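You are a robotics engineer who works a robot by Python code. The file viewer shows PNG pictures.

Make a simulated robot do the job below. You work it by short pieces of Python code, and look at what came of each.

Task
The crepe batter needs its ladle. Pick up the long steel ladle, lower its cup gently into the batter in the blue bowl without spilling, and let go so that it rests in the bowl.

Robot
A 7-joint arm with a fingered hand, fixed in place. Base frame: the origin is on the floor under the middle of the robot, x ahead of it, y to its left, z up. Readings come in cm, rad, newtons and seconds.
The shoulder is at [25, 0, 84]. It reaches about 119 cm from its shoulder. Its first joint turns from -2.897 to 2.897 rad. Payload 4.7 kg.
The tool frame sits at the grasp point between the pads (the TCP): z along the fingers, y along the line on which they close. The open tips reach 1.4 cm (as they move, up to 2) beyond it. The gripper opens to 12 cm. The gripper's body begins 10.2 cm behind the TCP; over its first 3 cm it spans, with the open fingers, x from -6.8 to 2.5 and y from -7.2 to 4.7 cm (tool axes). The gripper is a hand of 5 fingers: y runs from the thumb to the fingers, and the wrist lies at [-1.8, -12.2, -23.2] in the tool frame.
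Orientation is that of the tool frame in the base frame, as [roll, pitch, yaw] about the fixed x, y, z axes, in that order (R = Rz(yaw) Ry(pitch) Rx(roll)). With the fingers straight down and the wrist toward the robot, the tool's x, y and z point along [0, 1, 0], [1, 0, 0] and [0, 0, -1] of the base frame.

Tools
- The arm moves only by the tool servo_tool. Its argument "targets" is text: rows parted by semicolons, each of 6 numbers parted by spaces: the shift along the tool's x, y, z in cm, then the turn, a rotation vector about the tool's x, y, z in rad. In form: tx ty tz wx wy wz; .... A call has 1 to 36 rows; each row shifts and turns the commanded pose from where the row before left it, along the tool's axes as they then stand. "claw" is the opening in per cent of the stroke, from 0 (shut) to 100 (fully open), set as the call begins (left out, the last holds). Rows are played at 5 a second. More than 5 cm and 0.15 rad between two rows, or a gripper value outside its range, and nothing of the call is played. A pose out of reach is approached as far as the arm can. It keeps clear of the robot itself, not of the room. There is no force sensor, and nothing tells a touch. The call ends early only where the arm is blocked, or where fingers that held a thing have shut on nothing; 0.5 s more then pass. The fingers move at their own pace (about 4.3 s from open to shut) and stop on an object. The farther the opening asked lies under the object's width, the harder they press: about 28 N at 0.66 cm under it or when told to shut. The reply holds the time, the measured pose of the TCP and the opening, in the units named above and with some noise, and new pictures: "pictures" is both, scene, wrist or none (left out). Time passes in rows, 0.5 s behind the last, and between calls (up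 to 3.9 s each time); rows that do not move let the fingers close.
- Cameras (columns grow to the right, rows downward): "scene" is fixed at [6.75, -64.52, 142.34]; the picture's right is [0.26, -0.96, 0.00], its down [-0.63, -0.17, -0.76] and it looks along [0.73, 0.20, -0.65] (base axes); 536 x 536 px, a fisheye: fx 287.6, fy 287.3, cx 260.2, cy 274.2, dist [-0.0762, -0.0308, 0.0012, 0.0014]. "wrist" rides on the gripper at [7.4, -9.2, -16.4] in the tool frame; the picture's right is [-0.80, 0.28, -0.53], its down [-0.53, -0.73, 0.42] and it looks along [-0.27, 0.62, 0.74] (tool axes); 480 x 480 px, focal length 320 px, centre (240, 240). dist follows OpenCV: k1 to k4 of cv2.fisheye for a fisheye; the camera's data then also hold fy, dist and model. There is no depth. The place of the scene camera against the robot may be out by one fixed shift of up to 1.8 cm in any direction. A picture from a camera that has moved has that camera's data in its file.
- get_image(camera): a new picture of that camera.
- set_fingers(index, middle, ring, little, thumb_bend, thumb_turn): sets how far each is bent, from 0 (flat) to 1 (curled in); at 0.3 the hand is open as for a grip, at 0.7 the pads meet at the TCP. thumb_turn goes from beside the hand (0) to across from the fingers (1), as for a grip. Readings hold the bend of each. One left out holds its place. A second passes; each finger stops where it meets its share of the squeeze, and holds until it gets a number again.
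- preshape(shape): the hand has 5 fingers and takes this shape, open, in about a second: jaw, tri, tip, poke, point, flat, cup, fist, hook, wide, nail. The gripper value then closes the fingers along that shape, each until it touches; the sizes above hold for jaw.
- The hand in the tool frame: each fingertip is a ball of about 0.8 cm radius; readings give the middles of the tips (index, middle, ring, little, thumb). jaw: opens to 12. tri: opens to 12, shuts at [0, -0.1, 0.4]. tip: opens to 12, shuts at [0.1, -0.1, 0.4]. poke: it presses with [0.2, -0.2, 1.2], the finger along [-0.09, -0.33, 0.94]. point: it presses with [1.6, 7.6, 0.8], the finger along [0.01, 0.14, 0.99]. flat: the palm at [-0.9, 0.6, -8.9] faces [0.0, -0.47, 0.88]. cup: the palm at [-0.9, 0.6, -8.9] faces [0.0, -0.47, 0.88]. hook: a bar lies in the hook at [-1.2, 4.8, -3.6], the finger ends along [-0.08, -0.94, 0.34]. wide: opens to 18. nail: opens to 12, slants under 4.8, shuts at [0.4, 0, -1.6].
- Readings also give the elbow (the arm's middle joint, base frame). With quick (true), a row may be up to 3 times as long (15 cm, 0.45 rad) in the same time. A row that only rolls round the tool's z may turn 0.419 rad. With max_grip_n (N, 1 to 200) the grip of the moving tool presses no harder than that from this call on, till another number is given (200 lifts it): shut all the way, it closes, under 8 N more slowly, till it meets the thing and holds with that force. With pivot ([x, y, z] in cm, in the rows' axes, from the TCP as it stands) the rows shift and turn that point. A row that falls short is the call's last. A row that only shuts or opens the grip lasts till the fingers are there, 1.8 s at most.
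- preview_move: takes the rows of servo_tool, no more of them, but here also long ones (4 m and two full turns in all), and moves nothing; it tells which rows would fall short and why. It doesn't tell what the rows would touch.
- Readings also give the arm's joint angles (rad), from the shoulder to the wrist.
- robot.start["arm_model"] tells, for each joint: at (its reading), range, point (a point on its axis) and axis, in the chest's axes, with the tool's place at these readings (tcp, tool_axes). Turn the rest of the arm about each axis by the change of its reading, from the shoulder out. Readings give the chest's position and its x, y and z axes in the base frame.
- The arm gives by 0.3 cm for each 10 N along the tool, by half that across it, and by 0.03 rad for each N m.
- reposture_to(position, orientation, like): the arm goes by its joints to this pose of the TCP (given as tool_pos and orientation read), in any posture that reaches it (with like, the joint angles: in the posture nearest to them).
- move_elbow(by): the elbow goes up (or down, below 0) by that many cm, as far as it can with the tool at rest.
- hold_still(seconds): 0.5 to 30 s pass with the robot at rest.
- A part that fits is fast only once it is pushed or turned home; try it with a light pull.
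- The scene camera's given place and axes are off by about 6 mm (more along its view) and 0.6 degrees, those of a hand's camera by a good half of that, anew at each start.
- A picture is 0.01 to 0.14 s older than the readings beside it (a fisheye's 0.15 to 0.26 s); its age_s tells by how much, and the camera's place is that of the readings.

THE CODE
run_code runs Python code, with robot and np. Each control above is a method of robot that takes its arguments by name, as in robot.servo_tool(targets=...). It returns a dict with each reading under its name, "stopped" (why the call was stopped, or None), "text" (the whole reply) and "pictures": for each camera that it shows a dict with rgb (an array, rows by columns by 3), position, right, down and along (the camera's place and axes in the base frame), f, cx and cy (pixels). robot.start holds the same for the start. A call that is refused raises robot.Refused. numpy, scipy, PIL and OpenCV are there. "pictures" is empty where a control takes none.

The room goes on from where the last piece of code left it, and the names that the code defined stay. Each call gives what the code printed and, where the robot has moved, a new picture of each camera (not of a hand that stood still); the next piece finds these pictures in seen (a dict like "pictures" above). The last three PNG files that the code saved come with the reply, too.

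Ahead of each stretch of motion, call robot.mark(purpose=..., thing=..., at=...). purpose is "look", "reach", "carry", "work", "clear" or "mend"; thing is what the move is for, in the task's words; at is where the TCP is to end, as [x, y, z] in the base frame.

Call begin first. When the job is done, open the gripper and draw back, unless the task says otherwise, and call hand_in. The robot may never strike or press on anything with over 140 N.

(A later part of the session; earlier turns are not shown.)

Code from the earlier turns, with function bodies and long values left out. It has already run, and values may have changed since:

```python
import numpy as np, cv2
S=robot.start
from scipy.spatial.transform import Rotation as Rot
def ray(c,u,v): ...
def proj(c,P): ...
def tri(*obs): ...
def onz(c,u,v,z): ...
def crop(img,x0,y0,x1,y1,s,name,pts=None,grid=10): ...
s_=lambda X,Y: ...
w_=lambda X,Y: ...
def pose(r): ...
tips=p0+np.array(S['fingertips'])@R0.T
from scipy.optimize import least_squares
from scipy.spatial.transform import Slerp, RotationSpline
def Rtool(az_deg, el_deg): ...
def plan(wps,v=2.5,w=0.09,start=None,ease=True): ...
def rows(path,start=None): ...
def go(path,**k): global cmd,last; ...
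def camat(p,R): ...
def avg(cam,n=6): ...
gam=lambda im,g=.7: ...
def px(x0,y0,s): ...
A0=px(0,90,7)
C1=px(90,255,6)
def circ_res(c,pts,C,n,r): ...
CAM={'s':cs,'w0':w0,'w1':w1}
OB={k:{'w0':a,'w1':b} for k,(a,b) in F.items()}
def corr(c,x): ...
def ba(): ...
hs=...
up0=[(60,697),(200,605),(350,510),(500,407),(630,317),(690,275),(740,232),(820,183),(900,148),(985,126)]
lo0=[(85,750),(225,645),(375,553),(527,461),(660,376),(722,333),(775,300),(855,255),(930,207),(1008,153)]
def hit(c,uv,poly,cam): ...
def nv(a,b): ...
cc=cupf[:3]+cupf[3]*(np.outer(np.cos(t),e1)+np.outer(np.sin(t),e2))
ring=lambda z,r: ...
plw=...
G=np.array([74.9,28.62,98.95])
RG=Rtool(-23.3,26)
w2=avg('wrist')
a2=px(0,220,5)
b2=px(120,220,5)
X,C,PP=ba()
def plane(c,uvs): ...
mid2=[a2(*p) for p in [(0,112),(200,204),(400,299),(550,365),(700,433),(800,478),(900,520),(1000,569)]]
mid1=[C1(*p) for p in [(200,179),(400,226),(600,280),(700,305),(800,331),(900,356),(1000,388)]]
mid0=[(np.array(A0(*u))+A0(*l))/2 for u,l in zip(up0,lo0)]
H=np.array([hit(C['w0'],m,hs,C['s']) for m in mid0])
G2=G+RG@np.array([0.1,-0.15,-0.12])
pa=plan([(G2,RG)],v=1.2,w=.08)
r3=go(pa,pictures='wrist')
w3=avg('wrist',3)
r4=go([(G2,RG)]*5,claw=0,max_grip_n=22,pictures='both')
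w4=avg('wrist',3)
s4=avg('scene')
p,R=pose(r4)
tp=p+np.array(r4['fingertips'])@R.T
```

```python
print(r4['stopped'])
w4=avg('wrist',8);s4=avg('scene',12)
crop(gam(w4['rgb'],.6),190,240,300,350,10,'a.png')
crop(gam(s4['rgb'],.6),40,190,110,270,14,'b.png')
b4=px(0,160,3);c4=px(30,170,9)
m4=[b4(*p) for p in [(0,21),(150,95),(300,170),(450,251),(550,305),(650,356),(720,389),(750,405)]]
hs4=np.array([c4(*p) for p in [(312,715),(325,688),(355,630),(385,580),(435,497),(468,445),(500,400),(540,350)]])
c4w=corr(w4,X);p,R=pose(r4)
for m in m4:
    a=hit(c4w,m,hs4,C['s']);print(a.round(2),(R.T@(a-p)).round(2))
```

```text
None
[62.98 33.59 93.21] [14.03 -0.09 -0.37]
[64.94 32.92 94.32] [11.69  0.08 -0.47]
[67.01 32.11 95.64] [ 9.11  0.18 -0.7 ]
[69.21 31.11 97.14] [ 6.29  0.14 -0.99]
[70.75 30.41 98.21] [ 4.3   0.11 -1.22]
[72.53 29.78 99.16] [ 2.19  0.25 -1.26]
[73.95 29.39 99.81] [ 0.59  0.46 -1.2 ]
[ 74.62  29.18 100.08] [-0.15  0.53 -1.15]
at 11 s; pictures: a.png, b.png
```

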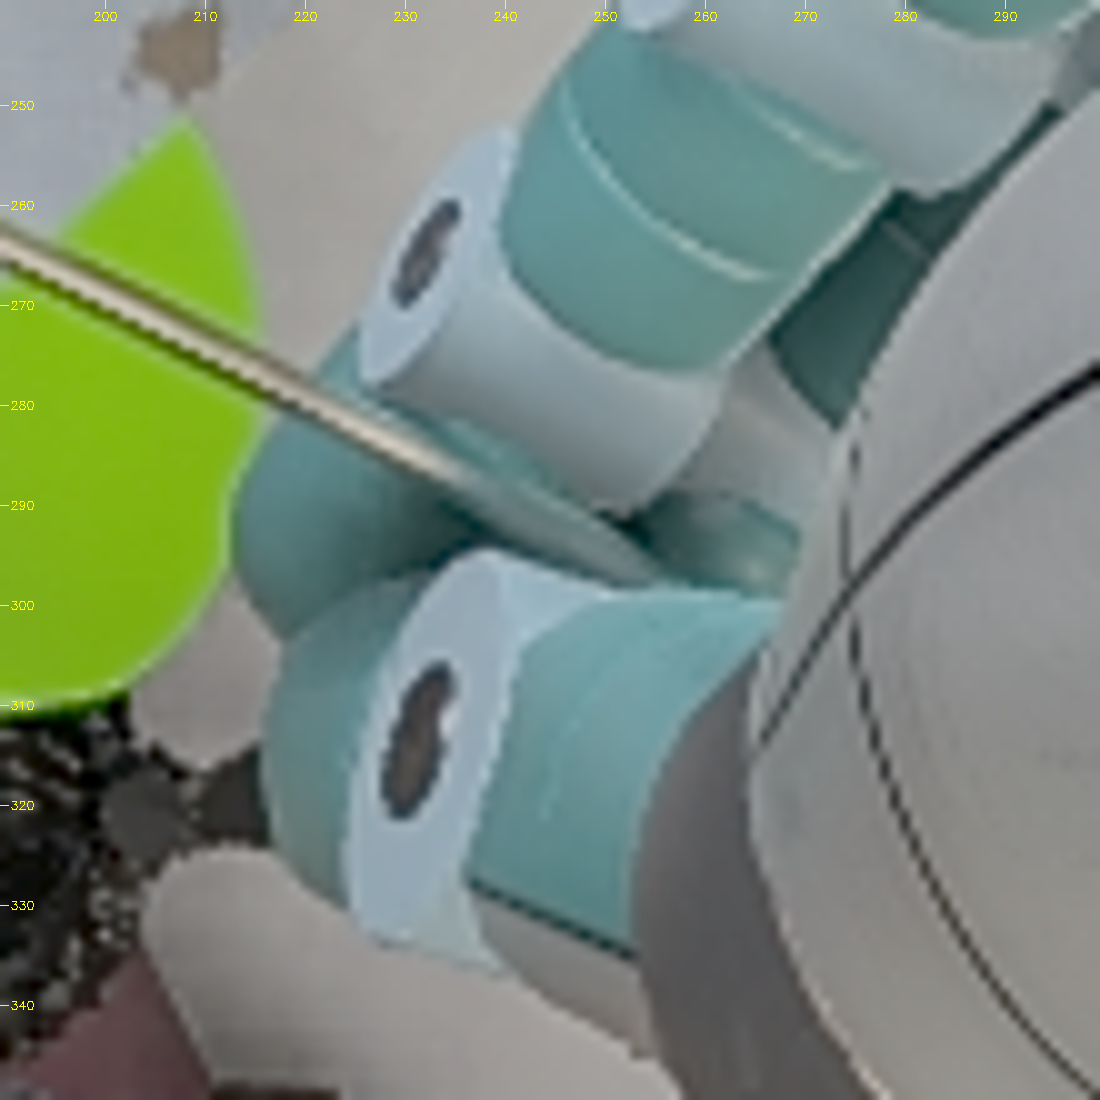

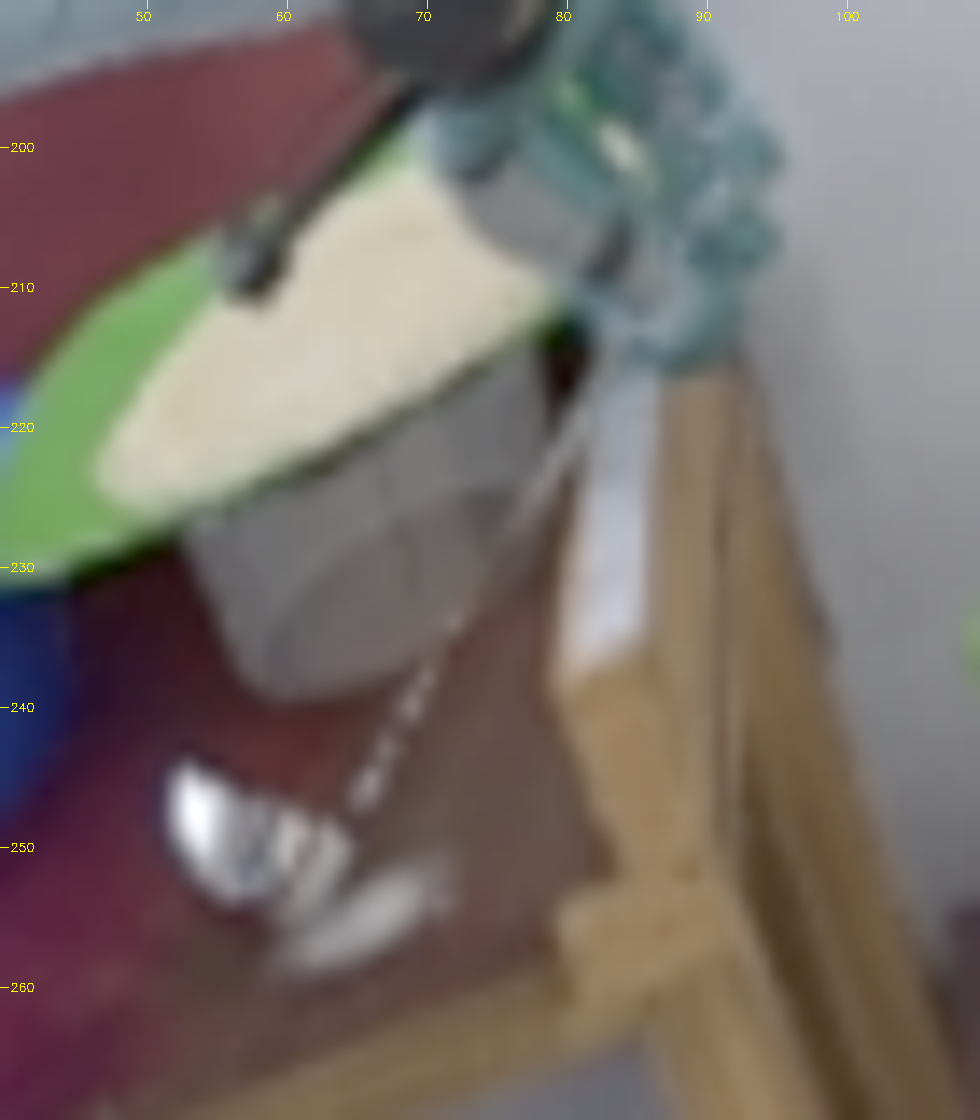

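```python
L1=G2+np.array([-0.9,-0.8,4.0])
robot.mark(purpose='carry',thing='long steel ladle',at=L1.tolist())
r5=go(plan([(L1,RG)],v=0.8),pictures='both');print(r5['stopped'])
w5=avg('wrist',4);s5=avg('scene',10)
crop(gam(w5['rgb']),0,130,340,400,3,'a.png',m4,grid=20)
crop(gam(s5['rgb'],.6),30,180,110,270,12,'b.png')
```

```text
time_s: 13.0
tool_pos: [73.96, 27.86, 102.88]
orientation: [3.138, 0.45, 2.73]
gripper_width: 0.0
shape: jaw
bend: [0.7, 0.71, 0.71, 0.72, 0.72, 1.0]
fingertips: [[0.84, 0.49, 0.5], [-1.29, 0.22, 0.33], [-3.33, 0.25, -0.01], [-5.13, 0.36, -1.44], [-0.05, -0.38, 0.18]]
joint angles: [-0.503, -0.304, 0.361, 1.768, 0.178, 0.559, -0.925]
elbow: [23.24, -0.69, 131.61]
joints allow a turn about the tool's z of: [0.175, -2.618]
chest position: [25.0, 0.05, 84.02]
chest axes: [[1.0, 0.0, -0.0001], [0.0, 1.0, -0.0001], [0.0001, 0.0001, 1.0]]
err [ 0.15  0.12 -0.13] [-0.001  0.004  0.004]
None
at 13 s; pictures: scene, wrist, a.png, b.png
```

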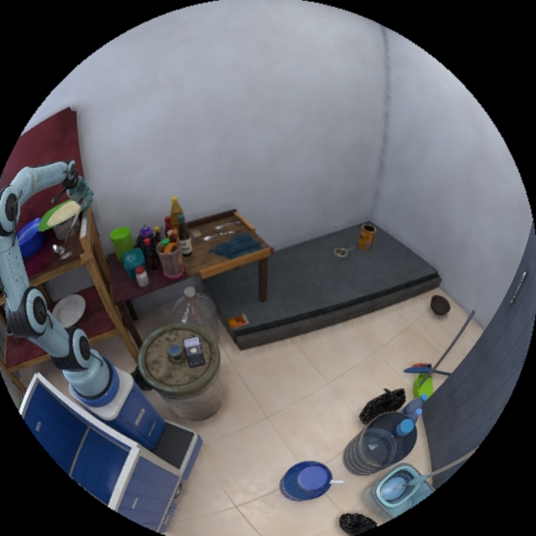

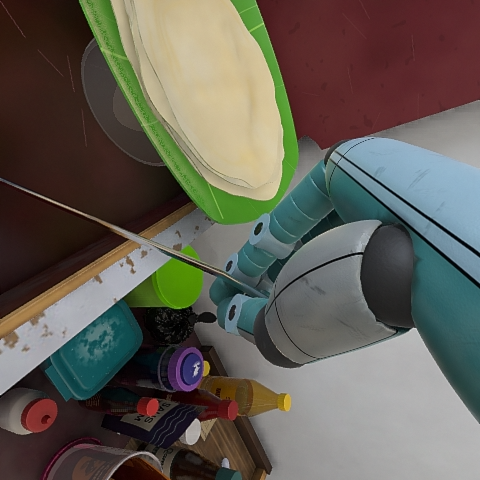

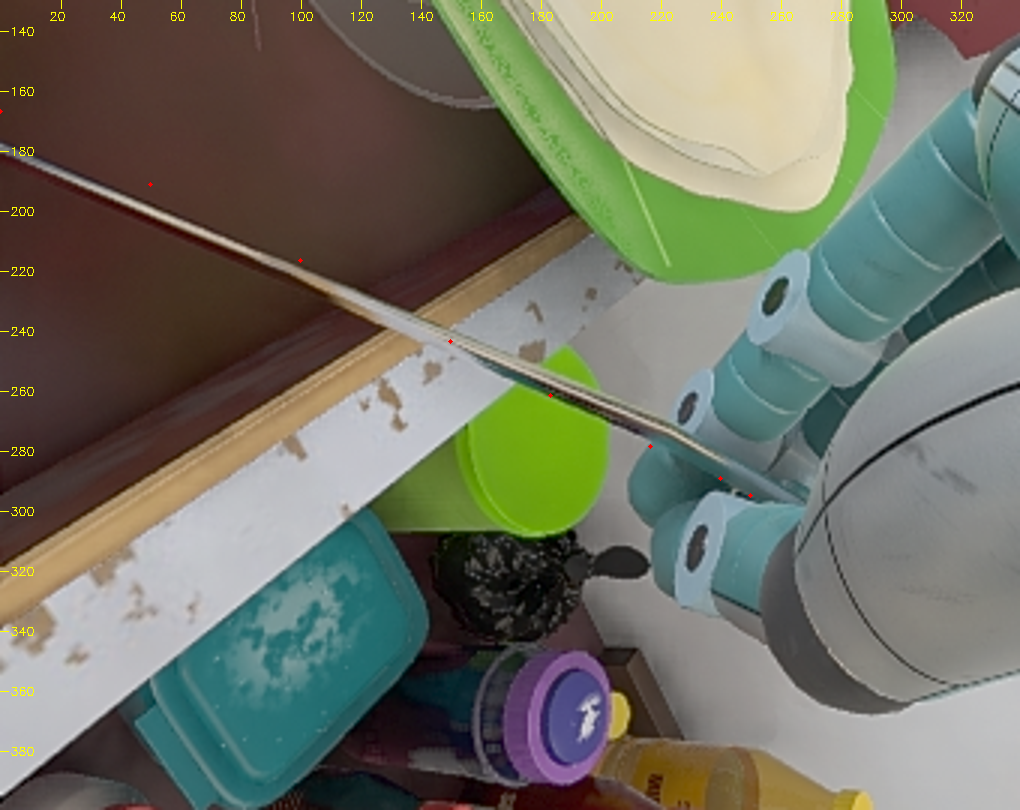

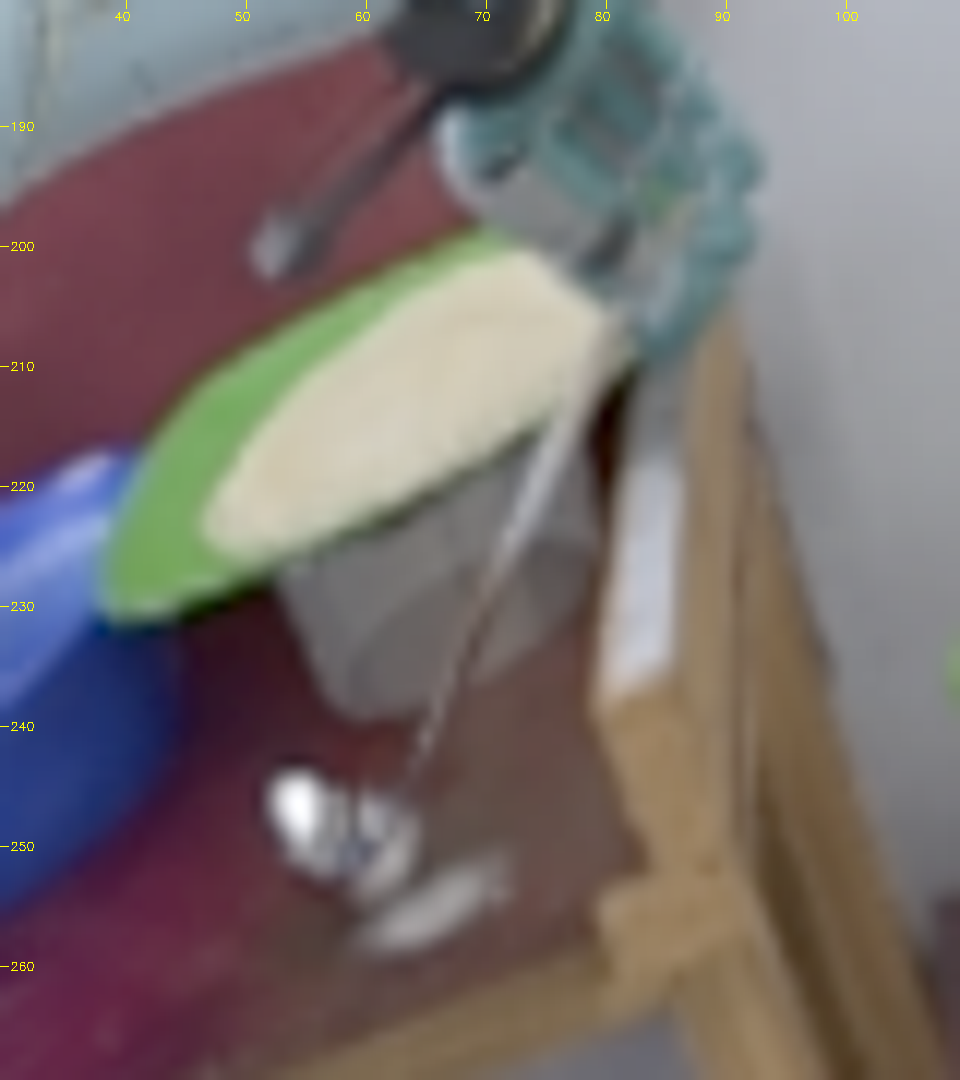

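```python
AM=S['arm_model'];q0=np.array(AM['at']);lim=np.array(AM['range']);CH=np.array([25,0.04,84.02])
axs=np.array(AM['axis']);axs/=np.linalg.norm(axs,axis=1)[:,None];pts0=np.array(AM['point'])
def fk(q,full=False):
    R=np.eye(3);t=np.zeros(3);J=[]
    for i in range(7):
        J.append(R@pts0[i]+t+CH)
        Q=Rot.from_rotvec(axs[i]*(q[i]-q0[i])).as_matrix()
        t=t+R@(pts0[i]-Q@pts0[i]);R=R@Q
    p=R@np.array(AM['tcp'])+t+CH;Rt=R@np.array(AM['tool_axes']).T
    return (p,Rt,np.array(J)) if full else (p,Rt)
print(fk(r5['joint angles'])[0],r5['tool_pos'])
def ik(p,R,q,q3=None):
    def res(x):
        a,B=fk(x);return np.r_[a-p,30*Rot.from_matrix(B@R.T).as_rotvec(),0.05*(x-q),0 if q3 is None else 3*(x[2]-q3)]
    f=least_squares(res,q);return f.x
def ladleframe(az,el,rho=0):
    # columns: h (to tip), d (down through face), n (across)
    B=Rtool(az,el);M=np.stack([-B[:,0],B[:,2],B[:,1]],1)
    return M@Rot.from_rotvec([-np.radians(rho),0,0]).as_matrix()
def Rside(az,el,psi,rho=0):
    return ladleframe(az,el,rho)@Rot.from_rotvec([0,-np.radians(psi),0]).as_matrix()
print(Rside(-23.3,26,20,10).round(2))
qn=np.array(r5['joint angles'])
for psi,rho in [(0,0),(15,0),(0,15),(15,15)]:
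  for q3 in [0.4,0.0,0.9]:
    Rp=Rside(-23.3,26,psi,0);P1=np.array([76.5,27.7,100])
    q=ik(P1,Rp,qn+[0,0,0,0,.5,0,2.5],q3);qa=q.copy()
    Rb=Rside(-110,33,psi,rho);P2=np.array([52,53,104])
    sl=Slerp([0,1],Rot.from_matrix([Rp,Rb]))
    for u in np.linspace(0,1,16)[1:]: q=ik(P1+(P2-P1)*u+[0,0,14*np.sin(np.pi*u)],sl(u).as_matrix(),q,q3)
    print(psi,rho,q3,qa.round(2),q.round(2))
```

```text
[ 73.81465798  27.80345517 102.96296006] [73.96, 27.86, 102.88]
[[ 0.93  0.33  0.15]
 [-0.04 -0.33  0.94]
 [ 0.36 -0.89 -0.3 ]]
0 0 0.4 [-0.25 -0.31  0.4   2.08  1.46  0.5   0.8 ] [-1.45  0.31  0.4   1.18 -0.83  1.9   4.65]
0 0 0.0 [-0.25 -0.09  0.    2.31  1.55  0.49  0.7 ] [-1.45  0.5   0.    1.44 -0.82  1.87  4.68]
0 0 0.9 [-0.25 -0.62  0.9   1.76  1.24  0.52  1.05] [-1.45  0.12  0.9   0.75 -0.87  1.98  4.55]
15 0 0.4 [-0.17 -0.24  0.4   1.94  1.11  0.74  0.92] [-1.47  0.19  0.4   1.3  -0.8   1.7   4.5 ]
15 0 0.0 [-0.17 -0.02  0.    2.17  1.16  0.72  0.86] [-1.47  0.38  0.    1.55 -0.8   1.67  4.53]
15 0 0.9 [-0.17 -0.53  0.9   1.61  1.    0.8   1.07] [-1.47 -0.03  0.9   0.89 -0.81  1.78  4.42]
0 15 0.4 [-0.25 -0.31  0.4   2.08  1.46  0.5   0.8 ] [-1.39  0.35  0.4   1.01 -0.62  1.97  4.61]
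0 15 0.0 [-0.25 -0.09  0.    2.31  1.55  0.49  0.7 ] [-1.39  0.53 -0.    1.28 -0.61  1.94  4.64]
0 15 0.9 [-0.25 -0.62  0.9   1.76  1.24  0.52  1.05] [-1.39  0.18  0.9   0.54 -0.66  2.09  4.51]
15 15 0.4 [-0.17 -0.24  0.4   1.94  1.11  0.74  0.92] [-1.4   0.22  0.4   1.14 -0.58  1.77  4.47]
15 15 0.0 [-0.17 -0.02  0.    2.17  1.16  0.72  0.86] [-1.4   0.4   0.    1.4  -0.57  1.73  4.49]
15 15 0.9 [-0.17 -0.53  0.9   1.61  1.    0.8   1.07] [-1.4   0.03  0.9   0.71 -0.6   1.88  4.39]
at 13 s; pictures: none, as the robot has not moved
```

```python
D1=G2+np.array([0.15,-0.05,-0.8])
robot.mark(purpose='mend',thing='long steel ladle',at=D1.tolist())
r6=go(plan([(D1,RG)],v=1.0))
r7=go([(D1,RG)]*4,claw=33,pictures='both')
w7=avg('wrist',4);s7=avg('scene',10)
crop(gam(w7['rgb']),0,130,340,400,3,'a.png',proj(corr(w7,X),H),grid=20)
crop(gam(s7['rgb'],.6),30,180,110,270,12,'b.png',proj(C['s'],np.r_[H,cc]))
```

```text
time_s: 14.9
tool_pos: [75.01, 28.46, 98.12]
orientation: [3.14, 0.45, 2.731]
gripper_width: 0.0
shape: jaw
bend: [0.7, 0.71, 0.71, 0.71, 0.72, 1.0]
fingertips: [[0.84, 0.49, 0.5], [-1.33, 0.21, 0.39], [-3.29, 0.47, 0.04], [-5.14, 0.81, -1.55], [-0.09, -0.33, 0.16]]
joint angles: [-0.504, -0.284, 0.414, 1.799, 0.213, 0.454, -0.963]
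elbow: [25.58, 0.45, 131.0]
joints allow a turn about the tool's z of: [0.0, -2.618]
chest position: [25.0, 0.05, 84.02]
chest axes: [[1.0, 0.0, -0.0001], [0.0, 1.0, -0.0001], [0.0001, 0.0001, 1.0]]
err [ 0.15 -0.03 -0.09] [0.    0.004 0.004]
time_s: 16.7
tool_pos: [75.01, 28.48, 98.12]
orientation: [3.14, 0.45, 2.731]
gripper_width: 3.98
shape: jaw
bend: [0.57, 0.57, 0.57, 0.57, 0.56, 1.0]
fingertips: [[0.72, 2.75, 0.5], [-1.25, 2.76, 0.48], [-3.33, 2.94, 0.05], [-5.08, 3.1, -1.46], [-0.03, -2.94, 0.25]]
joint angles: [-0.504, -0.284, 0.415, 1.801, 0.215, 0.454, -0.963]
elbow: [25.58, 0.45, 131.0]
joints allow a turn about the tool's z of: [0.0, -2.618]
chest position: [25.0, 0.05, 84.02]
chest axes: [[1.0, 0.0, -0.0001], [0.0, 1.0, -0.0001], [0.0001, 0.0001, 1.0]]
err [ 0.15 -0.01 -0.09] [0.    0.004 0.004]
at 17 s; pictures: scene, wrist, a.png, b.png
```

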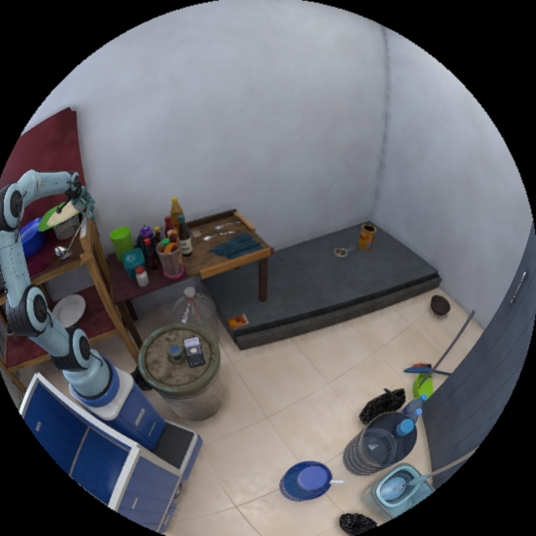

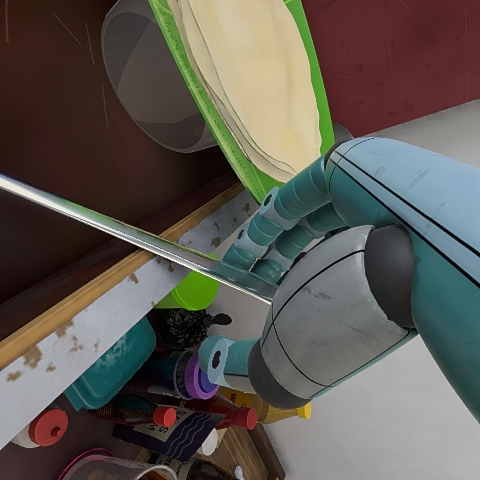

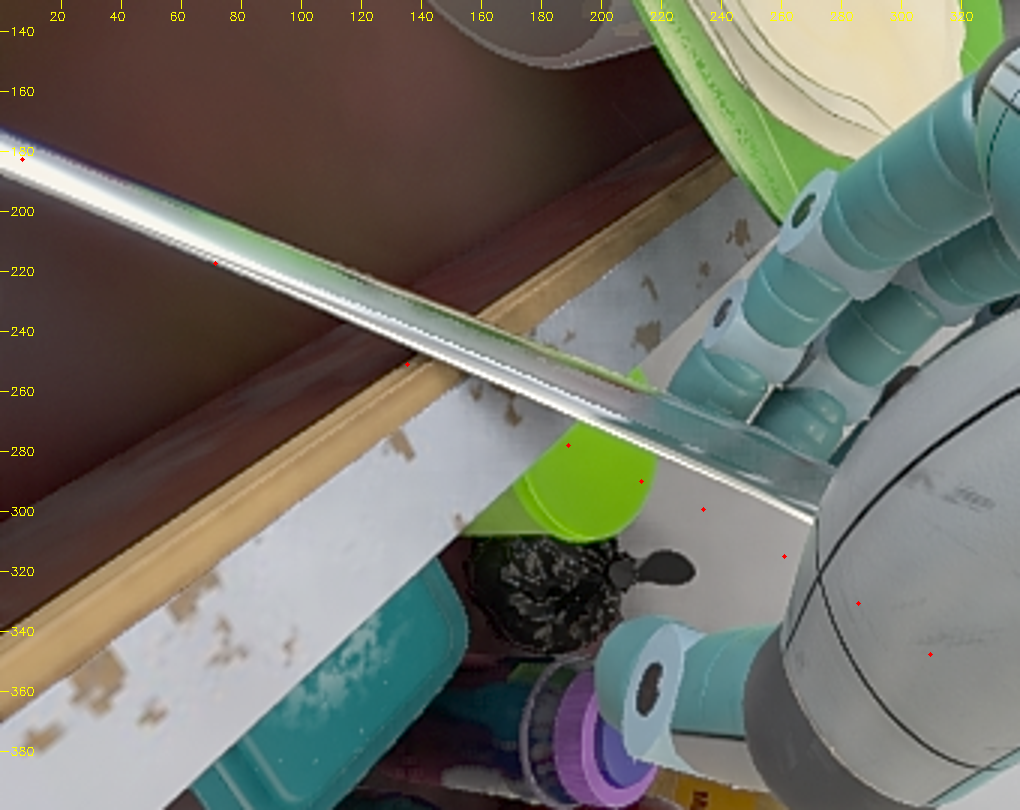

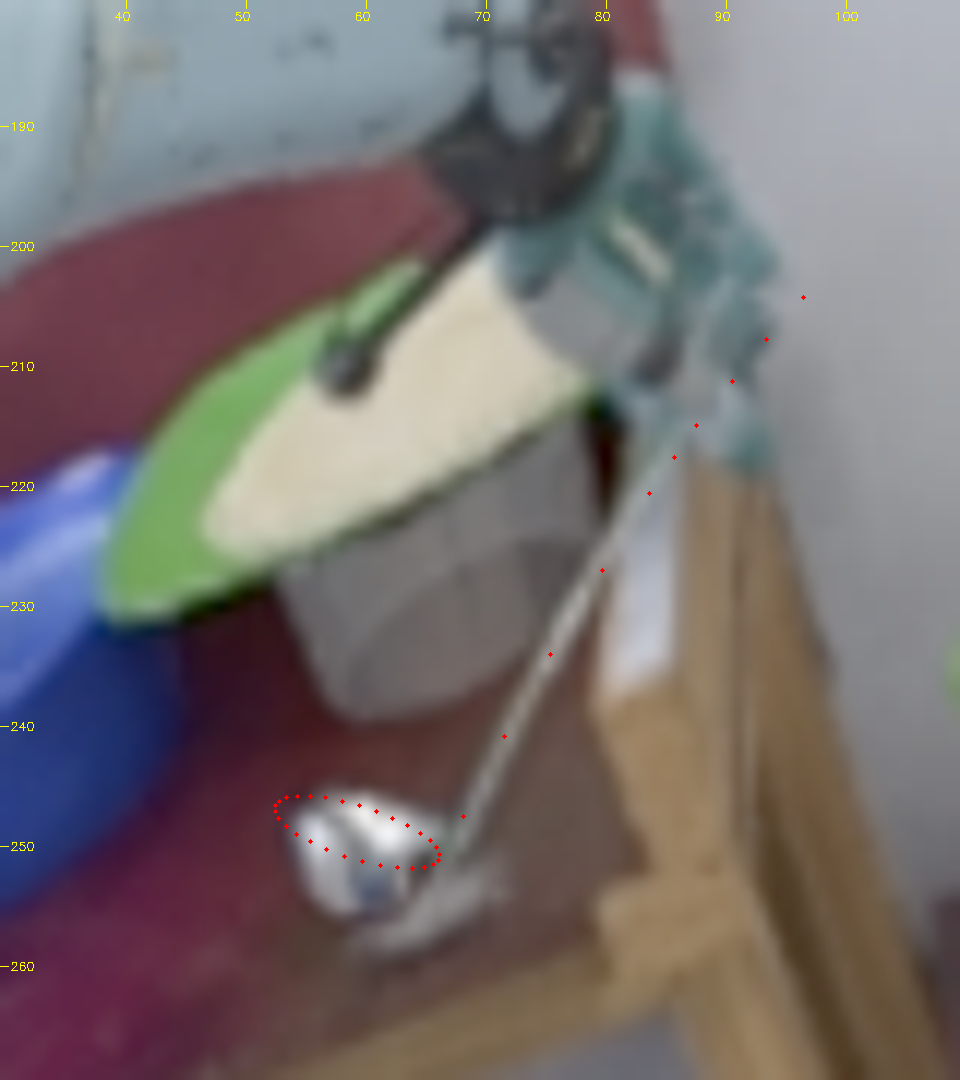

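```python
a7=px(0,130,3);b7=px(30,180,12)
m7=[a7(*p) for p in [(0,152),(200,233),(400,317),(500,361),(600,400),(700,441),(810,487)]]
hs7=np.array([b7(*p) for p in [(455,835),(480,790),(520,710),(565,630),(600,565),(640,497),(672,447),(715,390),(760,340)]])
c7=corr(w7,X);p,R=pose(r7)
Hh=((H-G)@RG)
for m in m7:
    a=hit(c7,m,hs7,C['s']);print(a.round(2),(R.T@(a-p)).round(2),(RG.T@(a-G)).round(2))
crop(gam(w7['rgb'],.6),190,200,300,320,9,'a.png')
```

```text
[63.57 33.24 91.66] [13.96 -0.21  0.43] [14.19 -0.24  1.19]
[66.23 32.54 93.25] [10.83  0.22  0.18] [11.05  0.17  0.95]
[69.15 31.67 95.15] [ 7.27  0.58 -0.22] [7.49 0.52 0.57]
[70.73 31.15 96.19] [ 5.33  0.74 -0.43] [5.55 0.68 0.36]
[72.51 30.74 97.18] [ 3.29  1.08 -0.55] [3.51 1.   0.26]
[74.57 30.31 98.14] [ 1.01  1.5  -0.51] [1.23 1.42 0.3 ]
[77.44 29.85 99.11] [-1.94  2.22 -0.16] [-1.73  2.13  0.66]
at 17 s; pictures: a.png
```

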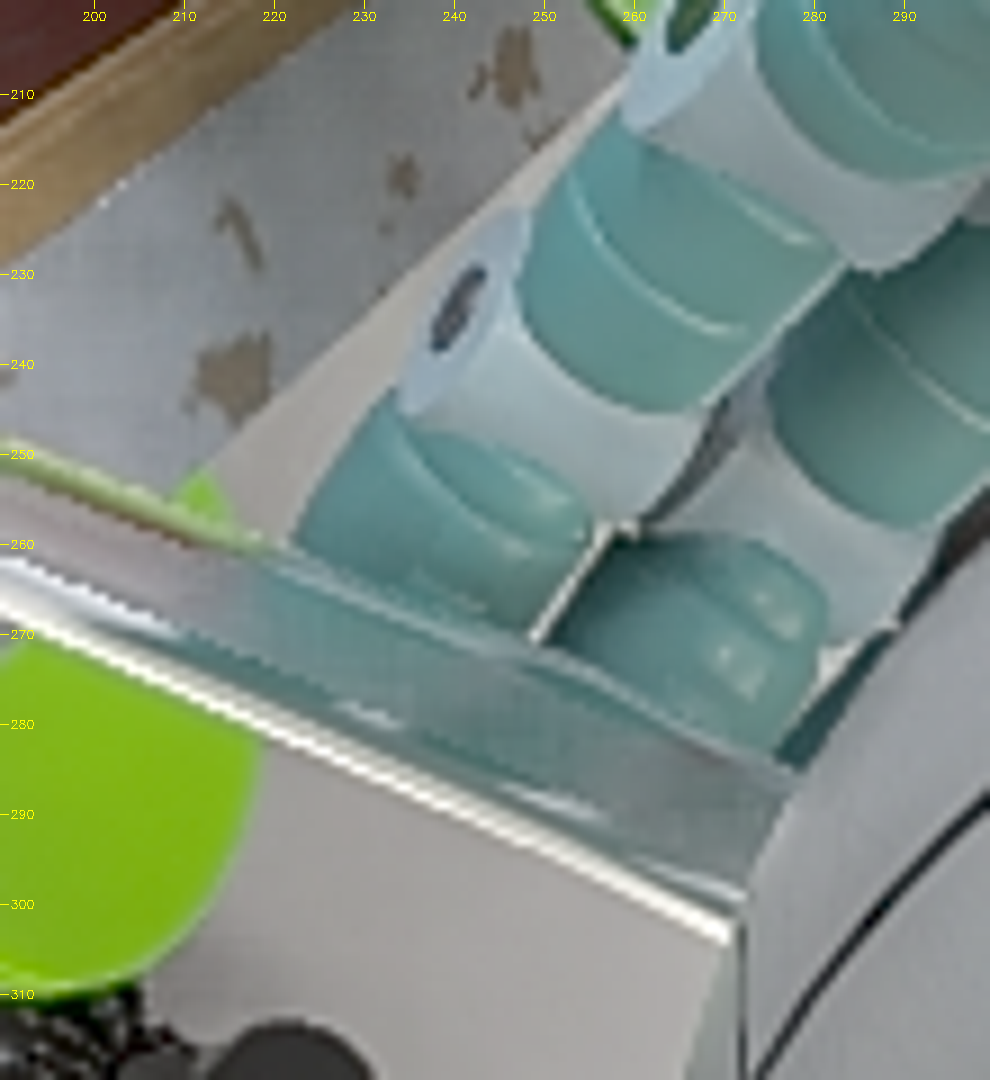

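```python
U1=D1+RG@np.array([0,0.8,-4.8])
robot.mark(purpose='mend',thing='long steel ladle',at=U1.tolist())
pa=[(D1+RG@np.array(v),RG) for v in [(0,.35,-.2),(0,.65,-.7),(0,.85,-1.5),(0,.9,-2.6),(0,.85,-3.8),(0,.8,-4.8)]]
r8=go(pa,pictures='both')
w8=avg('wrist',4);s8=avg('scene',12)
crop(gam(w8['rgb']),0,180,280,400,4,'a.png',proj(corr(w8,X),H),grid=20)
crop(gam(s8['rgb'],.6),30,180,110,270,12,'b.png',proj(C['s'],np.r_[H]))
```

```text
time_s: 18.3
tool_pos: [73.31, 29.91, 102.46]
orientation: [3.138, 0.452, 2.73]
gripper_width: 3.98
shape: jaw
bend: [0.57, 0.57, 0.57, 0.57, 0.56, 1.0]
fingertips: [[0.72, 2.75, 0.5], [-1.25, 2.76, 0.48], [-3.33, 2.94, 0.05], [-5.08, 3.1, -1.46], [-0.03, -2.94, 0.25]]
joint angles: [-0.557, -0.291, 0.363, 1.765, 0.112, 0.538, -0.831]
elbow: [24.35, -0.49, 131.68]
joints allow a turn about the tool's z of: [0.175, -2.618]
chest position: [25.0, 0.05, 84.02]
chest axes: [[1.0, 0.0, -0.0001], [0.0, 1.0, -0.0001], [0.0001, 0.0001, 1.0]]
err [ 0.07 -0.15 -0.07] [-0.001  0.002  0.004]
at 18 s; pictures: scene, wrist, a.png, b.png
```

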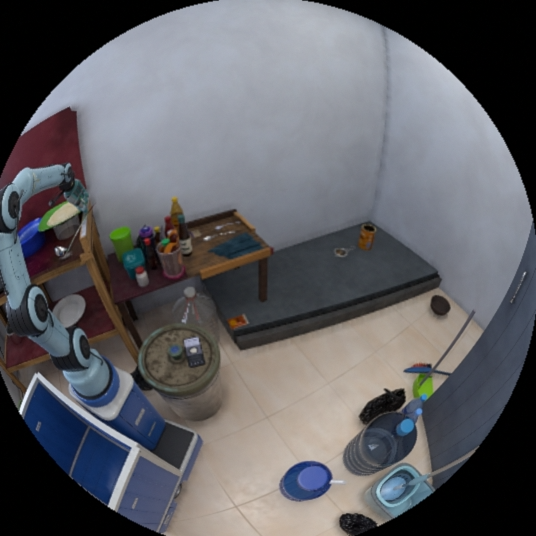

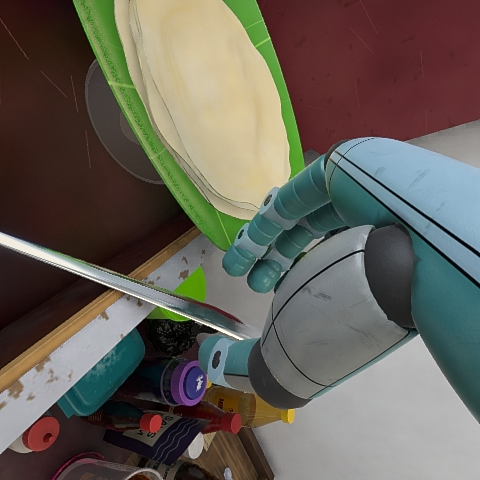

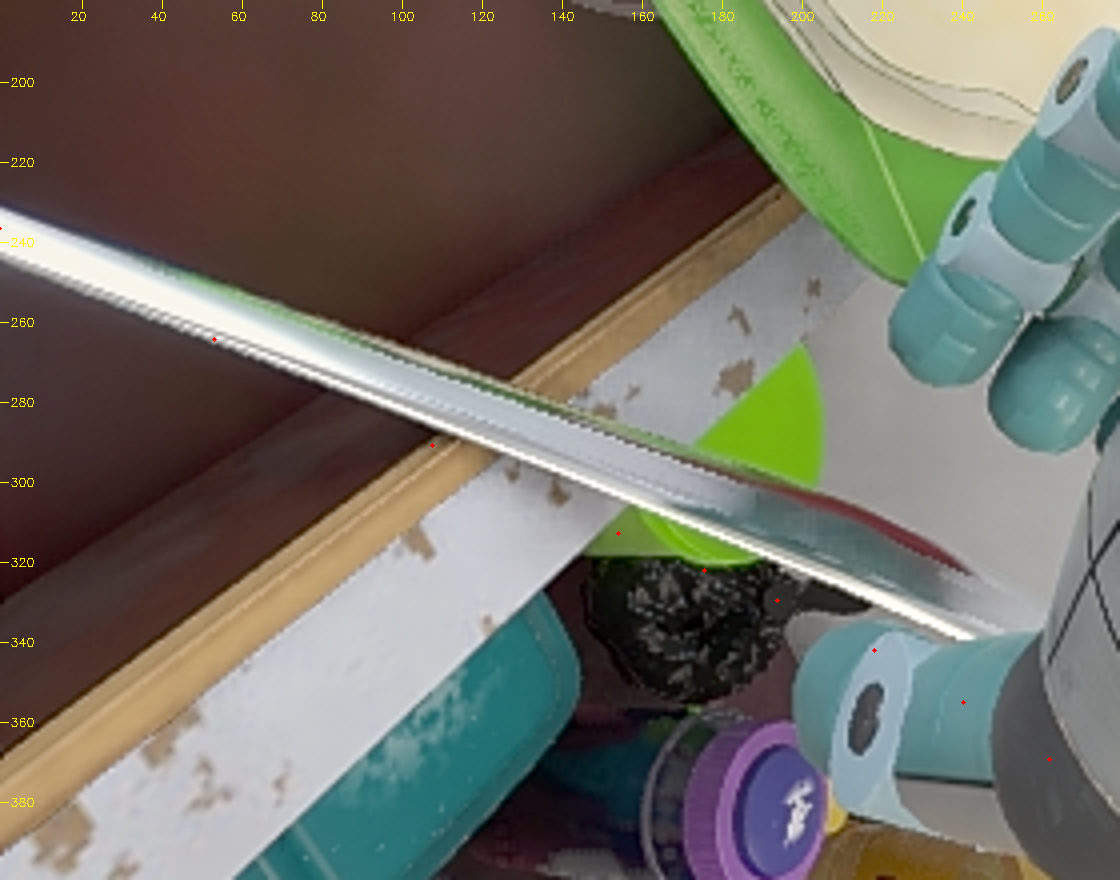

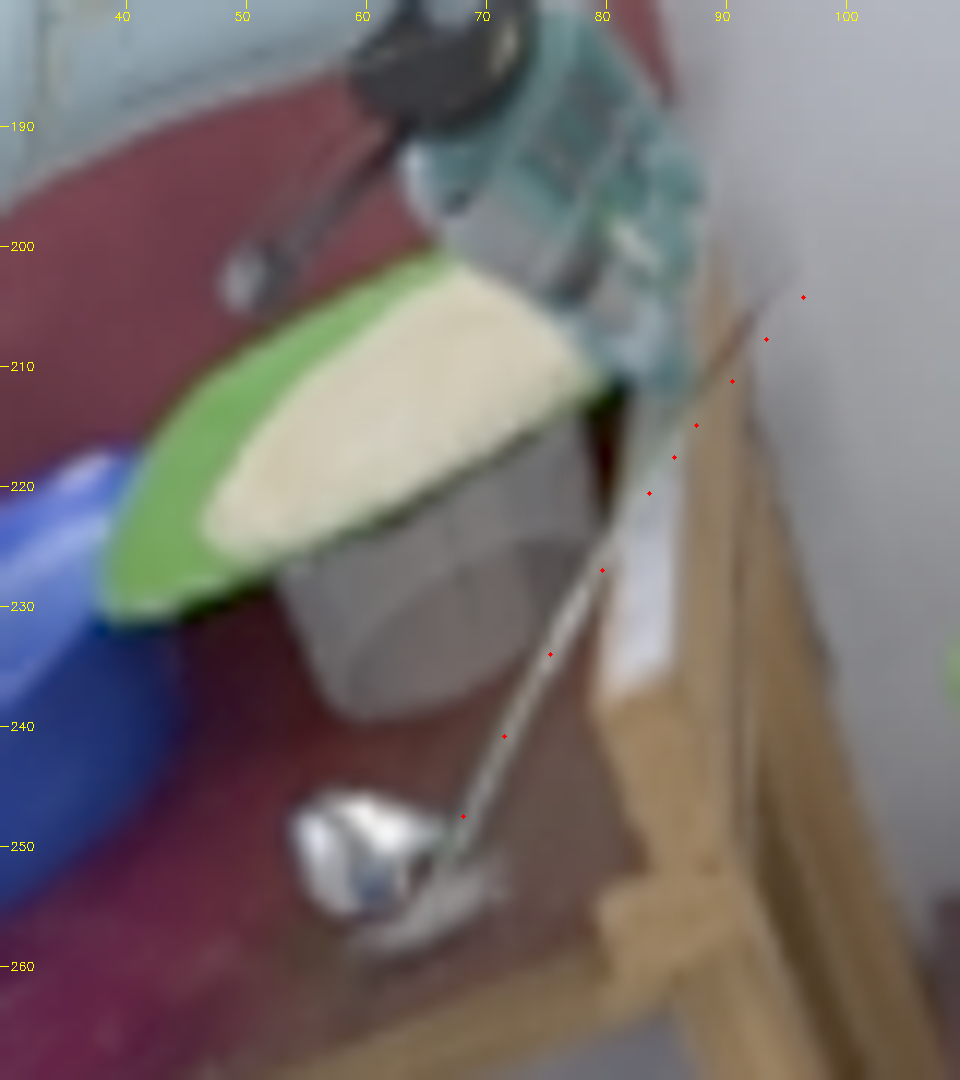

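```python
a8=px(0,180,4)
m8=[a8(*p) for p in [(0,233),(200,304),(400,379),(560,438),(700,491),(800,526),(900,569),(965,603)]]
hs8=np.array([b7(*p) for p in [(455,835),(480,790),(520,710),(565,630),(600,565),(640,497),(672,445),(712,375),(745,327),(785,278)]])
c8=corr(w8,X)
H8=np.array([hit(c8,m,hs8,C['s']) for m in m8]);print(H8.round(2));print(((H8-G)@RG).round(2))
print([hit(c8,m,np.array(m7),c7).round(2) for m in m8[:-1]])
d=H8[-1]-H8[0];print('az',np.degrees(np.arctan2(d[1],d[0])));d=H8[-1]-H8[3];print('el',np.degrees(np.arcsin(d[2]/np.linalg.norm(d))))
```

```text
[[ 63.87  33.08  91.93]
 [ 66.23  32.48  93.34]
 [ 68.78  31.74  94.93]
 [ 70.96  31.11  96.34]
 [ 73.07  30.52  97.58]
 [ 74.62  30.11  98.54]
 [ 76.1   29.53  99.68]
 [ 77.16  29.04 100.4 ]]
[[13.77 -0.27  1.1 ]
 [10.99  0.11  0.88]
 [ 7.92  0.44  0.61]
 [ 5.28  0.73  0.32]
 [ 2.79  1.02  0.17]
 [ 0.94  1.26 -0.  ]
 [-0.99  1.31 -0.33]
 [-2.35  1.28 -0.46]]
[array([63.78, 33.01, 92.2 ]), array([66.15, 32.43, 93.52]), array([68.68, 31.7 , 95.1 ]), array([71.05, 31.14, 96.23]), array([72.79, 30.46, 97.86]), array([74.48, 30.09, 98.67]), array([ 75.59,  29.46, 100.07])]
az -16.912025313211522
el 31.783889997714812
at 18 s; pictures: none, as the robot has not moved
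```

```python
print(proj(C['s'],[[79.6,28.5,101.0],[77.3,29.2,99.9]]),proj(c8,[[79.6,28.5,101.0],[77.3,29.2,99.9]]),b7(785,278),m8[-1])
HP=np.array([77.3,29.15,100.05]);RS=Rside(-16.8,25.5,8,0)
G3=HP-RS@np.array([0,-0.1,0.35])
def handpts(op):
    o=op/2+.8;L=[]
    for x,z in [(.7,.45),(-1.3,.5),(-3.3,0),(-5.05,-1.45)]:
        a=np.array([[x,o,z],[x,o+1.0,z-2.2],[x,o+1.8,z-4.6],[x,2.5,-9.5]])
        for i in range(3): L+=list(np.linspace(a[i],a[i+1],5))
    a=np.array([[0,-o-.1,.3],[0,-o-1.6,-2.5],[0,-5.5,-6],[0,-5,-12]])
    for i in range(3): L+=list(np.linspace(a[i],a[i+1],5))
    for x in (-6,-2,1.7):
        for y in (-6.4,-1,3.9):
            for z in (-11,-13): L.append([x,y,z])
    L.append([7.4,-9.2,-16.4])
    return np.array(L)
HL=np.concatenate([np.linspace(a,b,12) for a,b in zip(np.r_[H8[:6],[HP]],np.r_[H8[1:6],[HP,[79.6,28.5,101.2]]])])
PL=np.array([onz(C['w1'],u,v,100) for u,v in plw]);PLd=np.concatenate([np.linspace(a,b,20) for a,b in zip(PL,np.roll(PL,1,0))])
def raild(P):
    q=P[:,:2]-[64.35,21.36];a=q@[.71,.70];b=q@[.70,-.71]
    return np.sqrt(np.maximum(-a-.5,0)**2+np.maximum(np.maximum(b,-3.3-b),0)**2+np.maximum(P[:,2]-95.9,0)**2)
def clear(p,R,op):
    P=p+handpts(op)@R.T;md=lambda Q:np.linalg.norm(P[:,None]-Q[None],axis=2).min()
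    return np.round([md(HL)-.85,md(PLd)-.85,raild(P).min()-.85],1)
pre3=G3-5*RS[:,2]
rv=Rot.from_matrix(RS@RG.T).as_rotvec();print(rv,np.linalg.norm(rv))
n=28;u=np.arange(1,n+1)/n;um=u-.5/n;vel=np.minimum(1,np.minimum(um,1-um)/0.15);s=np.cumsum(vel)/vel.sum()
ctl=np.array([74.0,25.0,107.0])
pa=[((1-t)**2*U1+2*t*(1-t)*ctl+t*t*pre3,Rot.from_rotvec(rv*t).as_matrix()@RG) for t in s]
q=np.array(r8['joint angles'])
for p,R in pa[1::2]:
    q=ik(p,R,q);print(p.round(1),clear(p,R,4),q.round(2))
for op in (4,3,0): print([clear(G3-k*RS[:,2],RS,op) for k in (3,1.5,0)])
print(robot.preview_move(targets=rows(pa+plan([(G3,RS)],v=1.2,start=[pre3,RS])))['text'])
```

```text
[[ 94.789801   203.82267525]
 [ 91.08208457 208.63945203]] [[264.83016554 340.68355187]
 [236.35641093 328.20404624]] (94.91666666666667, 202.66666666666666) (240.75, 330.25)
[ 1.45681926  1.7103891  -1.94946282] 2.9745854390834507
[ 73.3  29.9 102.7] [3.2 2.1 5.3] [-0.54 -0.28  0.36  1.75  0.13  0.56 -0.8 ]
[ 73.4  29.3 103.2] [2.9 2.9 5.9] [-0.5  -0.27  0.34  1.73  0.19  0.62 -0.7 ]
[ 73.5  28.5 103.7] [2.6 4.  6.6] [-0.45 -0.24  0.33  1.71  0.28  0.69 -0.57]
[ 73.7  27.8 104.1] [2.5 5.  7.1] [-0.39 -0.22  0.31  1.69  0.36  0.75 -0.43]
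[ 73.9  27.1 104.3] [2.6 5.9 7.5] [-0.33 -0.2   0.31  1.69  0.45  0.8  -0.3 ]
[ 74.2  26.5 104.3] [2.7 6.7 7.8] [-0.27 -0.19  0.31  1.7   0.54  0.85 -0.16]
[ 74.4  26.  104.2] [2.8 7.4 7.9] [-0.22 -0.19  0.31  1.71  0.63  0.88 -0.02]
[ 74.7  25.5 103.9] [2.7 8.  7.7] [-0.17 -0.18  0.32  1.74  0.71  0.89  0.11]
[ 75.   25.1 103.5] [2.7 8.6 7.4] [-0.13 -0.19  0.33  1.78  0.8   0.9   0.25]
[ 75.3  24.7 102.9] [2.9 9.1 6.7] [-0.1  -0.2   0.34  1.83  0.89  0.9   0.39]
[ 75.7  24.3 102.2] [3.4 9.6 5.9] [-0.08 -0.21  0.35  1.88  0.99  0.88  0.52]
[ 76.1  24.1 101.3] [4.  9.5 5.1] [-0.07 -0.22  0.36  1.93  1.09  0.86  0.66]
[ 76.4  23.9 100.5] [4.5 9.5 4.4] [-0.07 -0.23  0.37  1.97  1.16  0.84  0.76]
[ 76.5  23.9 100.3] [4.7 9.5 4.1] [-0.07 -0.23  0.38  1.98  1.19  0.83  0.79]
[array([3.2, 7.6, 3. ]), array([2.3, 6.3, 2.1]), array([2. , 4.9, 1.2])]
[array([2.8, 7.6, 2.8]), array([1.9, 6.2, 1.9]), array([1.5, 4.8, 1. ])]
[array([2.1, 7.4, 2.5]), array([0.7, 6. , 1.7]), array([-0. ,  4.7,  1. ])]
every row is in reach
fingertips at the last pose, as now bent (base frame): [[79.2, 28.8, 97.6], [77.4, 29.1, 96.8], [75.6, 28.8, 95.9], [73.8, 27.5, 95.0], [76.2, 29.4, 102.5]]
at 18 s; pictures: scene, wrist
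```

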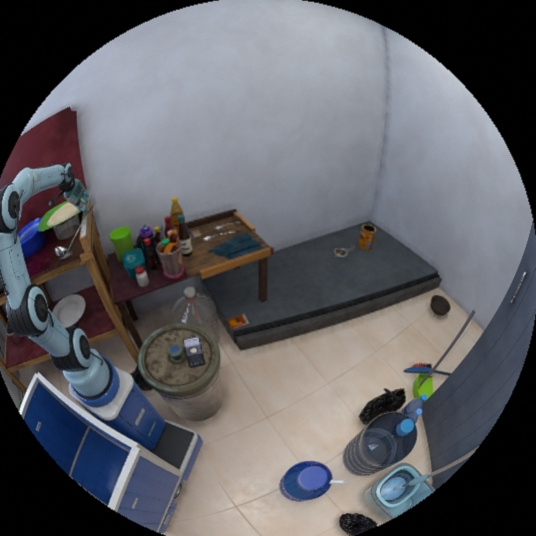

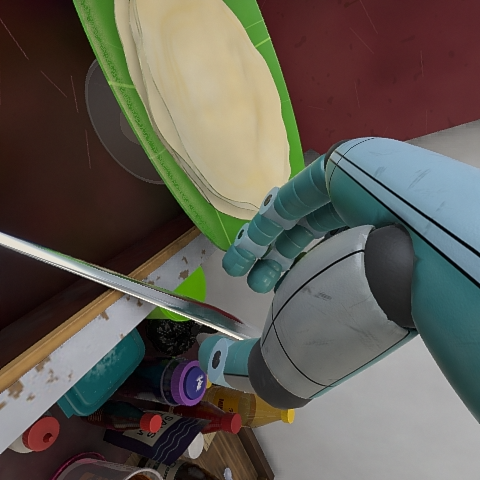

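```python
robot.mark(purpose='reach',thing='long steel ladle',at=G3.tolist())
r9=go(pa,claw=28,pictures='both')
w9=avg('wrist',5);s9=avg('scene',10)
p,R=pose(r9);tp=p+np.array(r9['fingertips'])@R.T
crop(gam(w9['rgb']),100,140,360,420,4,'a.png',proj(corr(w9,X),np.r_[H8,[HP,[79.6,28.5,101.2]],tp]),grid=20)
crop(gam(s9['rgb'],.6),40,170,130,270,11,'b.png',proj(C['s'],np.r_[H8,tp]))
```

```text
time_s: 24.3
tool_pos: [76.52, 23.83, 100.29]
orientation: [-1.639, -0.44, -0.142]
gripper_width: 3.42
shape: jaw
bend: [0.59, 0.59, 0.59, 0.59, 0.59, 1.0]
fingertips: [[0.72, 2.51, 0.44], [-1.35, 2.47, 0.42], [-3.24, 2.56, -0.06], [-5.11, 2.79, -1.53], [-0.05, -2.6, 0.28]]
joint angles: [-0.066, -0.239, 0.387, 1.977, 1.185, 0.827, 0.799]
elbow: [27.05, 0.07, 131.2]
joints allow a turn about the tool's z of: [2.269, -3.316]
chest position: [25.0, 0.04, 84.02]
chest axes: [[1.0, 0.0, -0.0001], [0.0, 1.0, 0.0], [0.0001, 0.0, 1.0]]
err [ 0.07 -0.04  0.01] [-0.003  0.003  0.001]
at 24 s; pictures: scene, wrist, a.png, b.png
```

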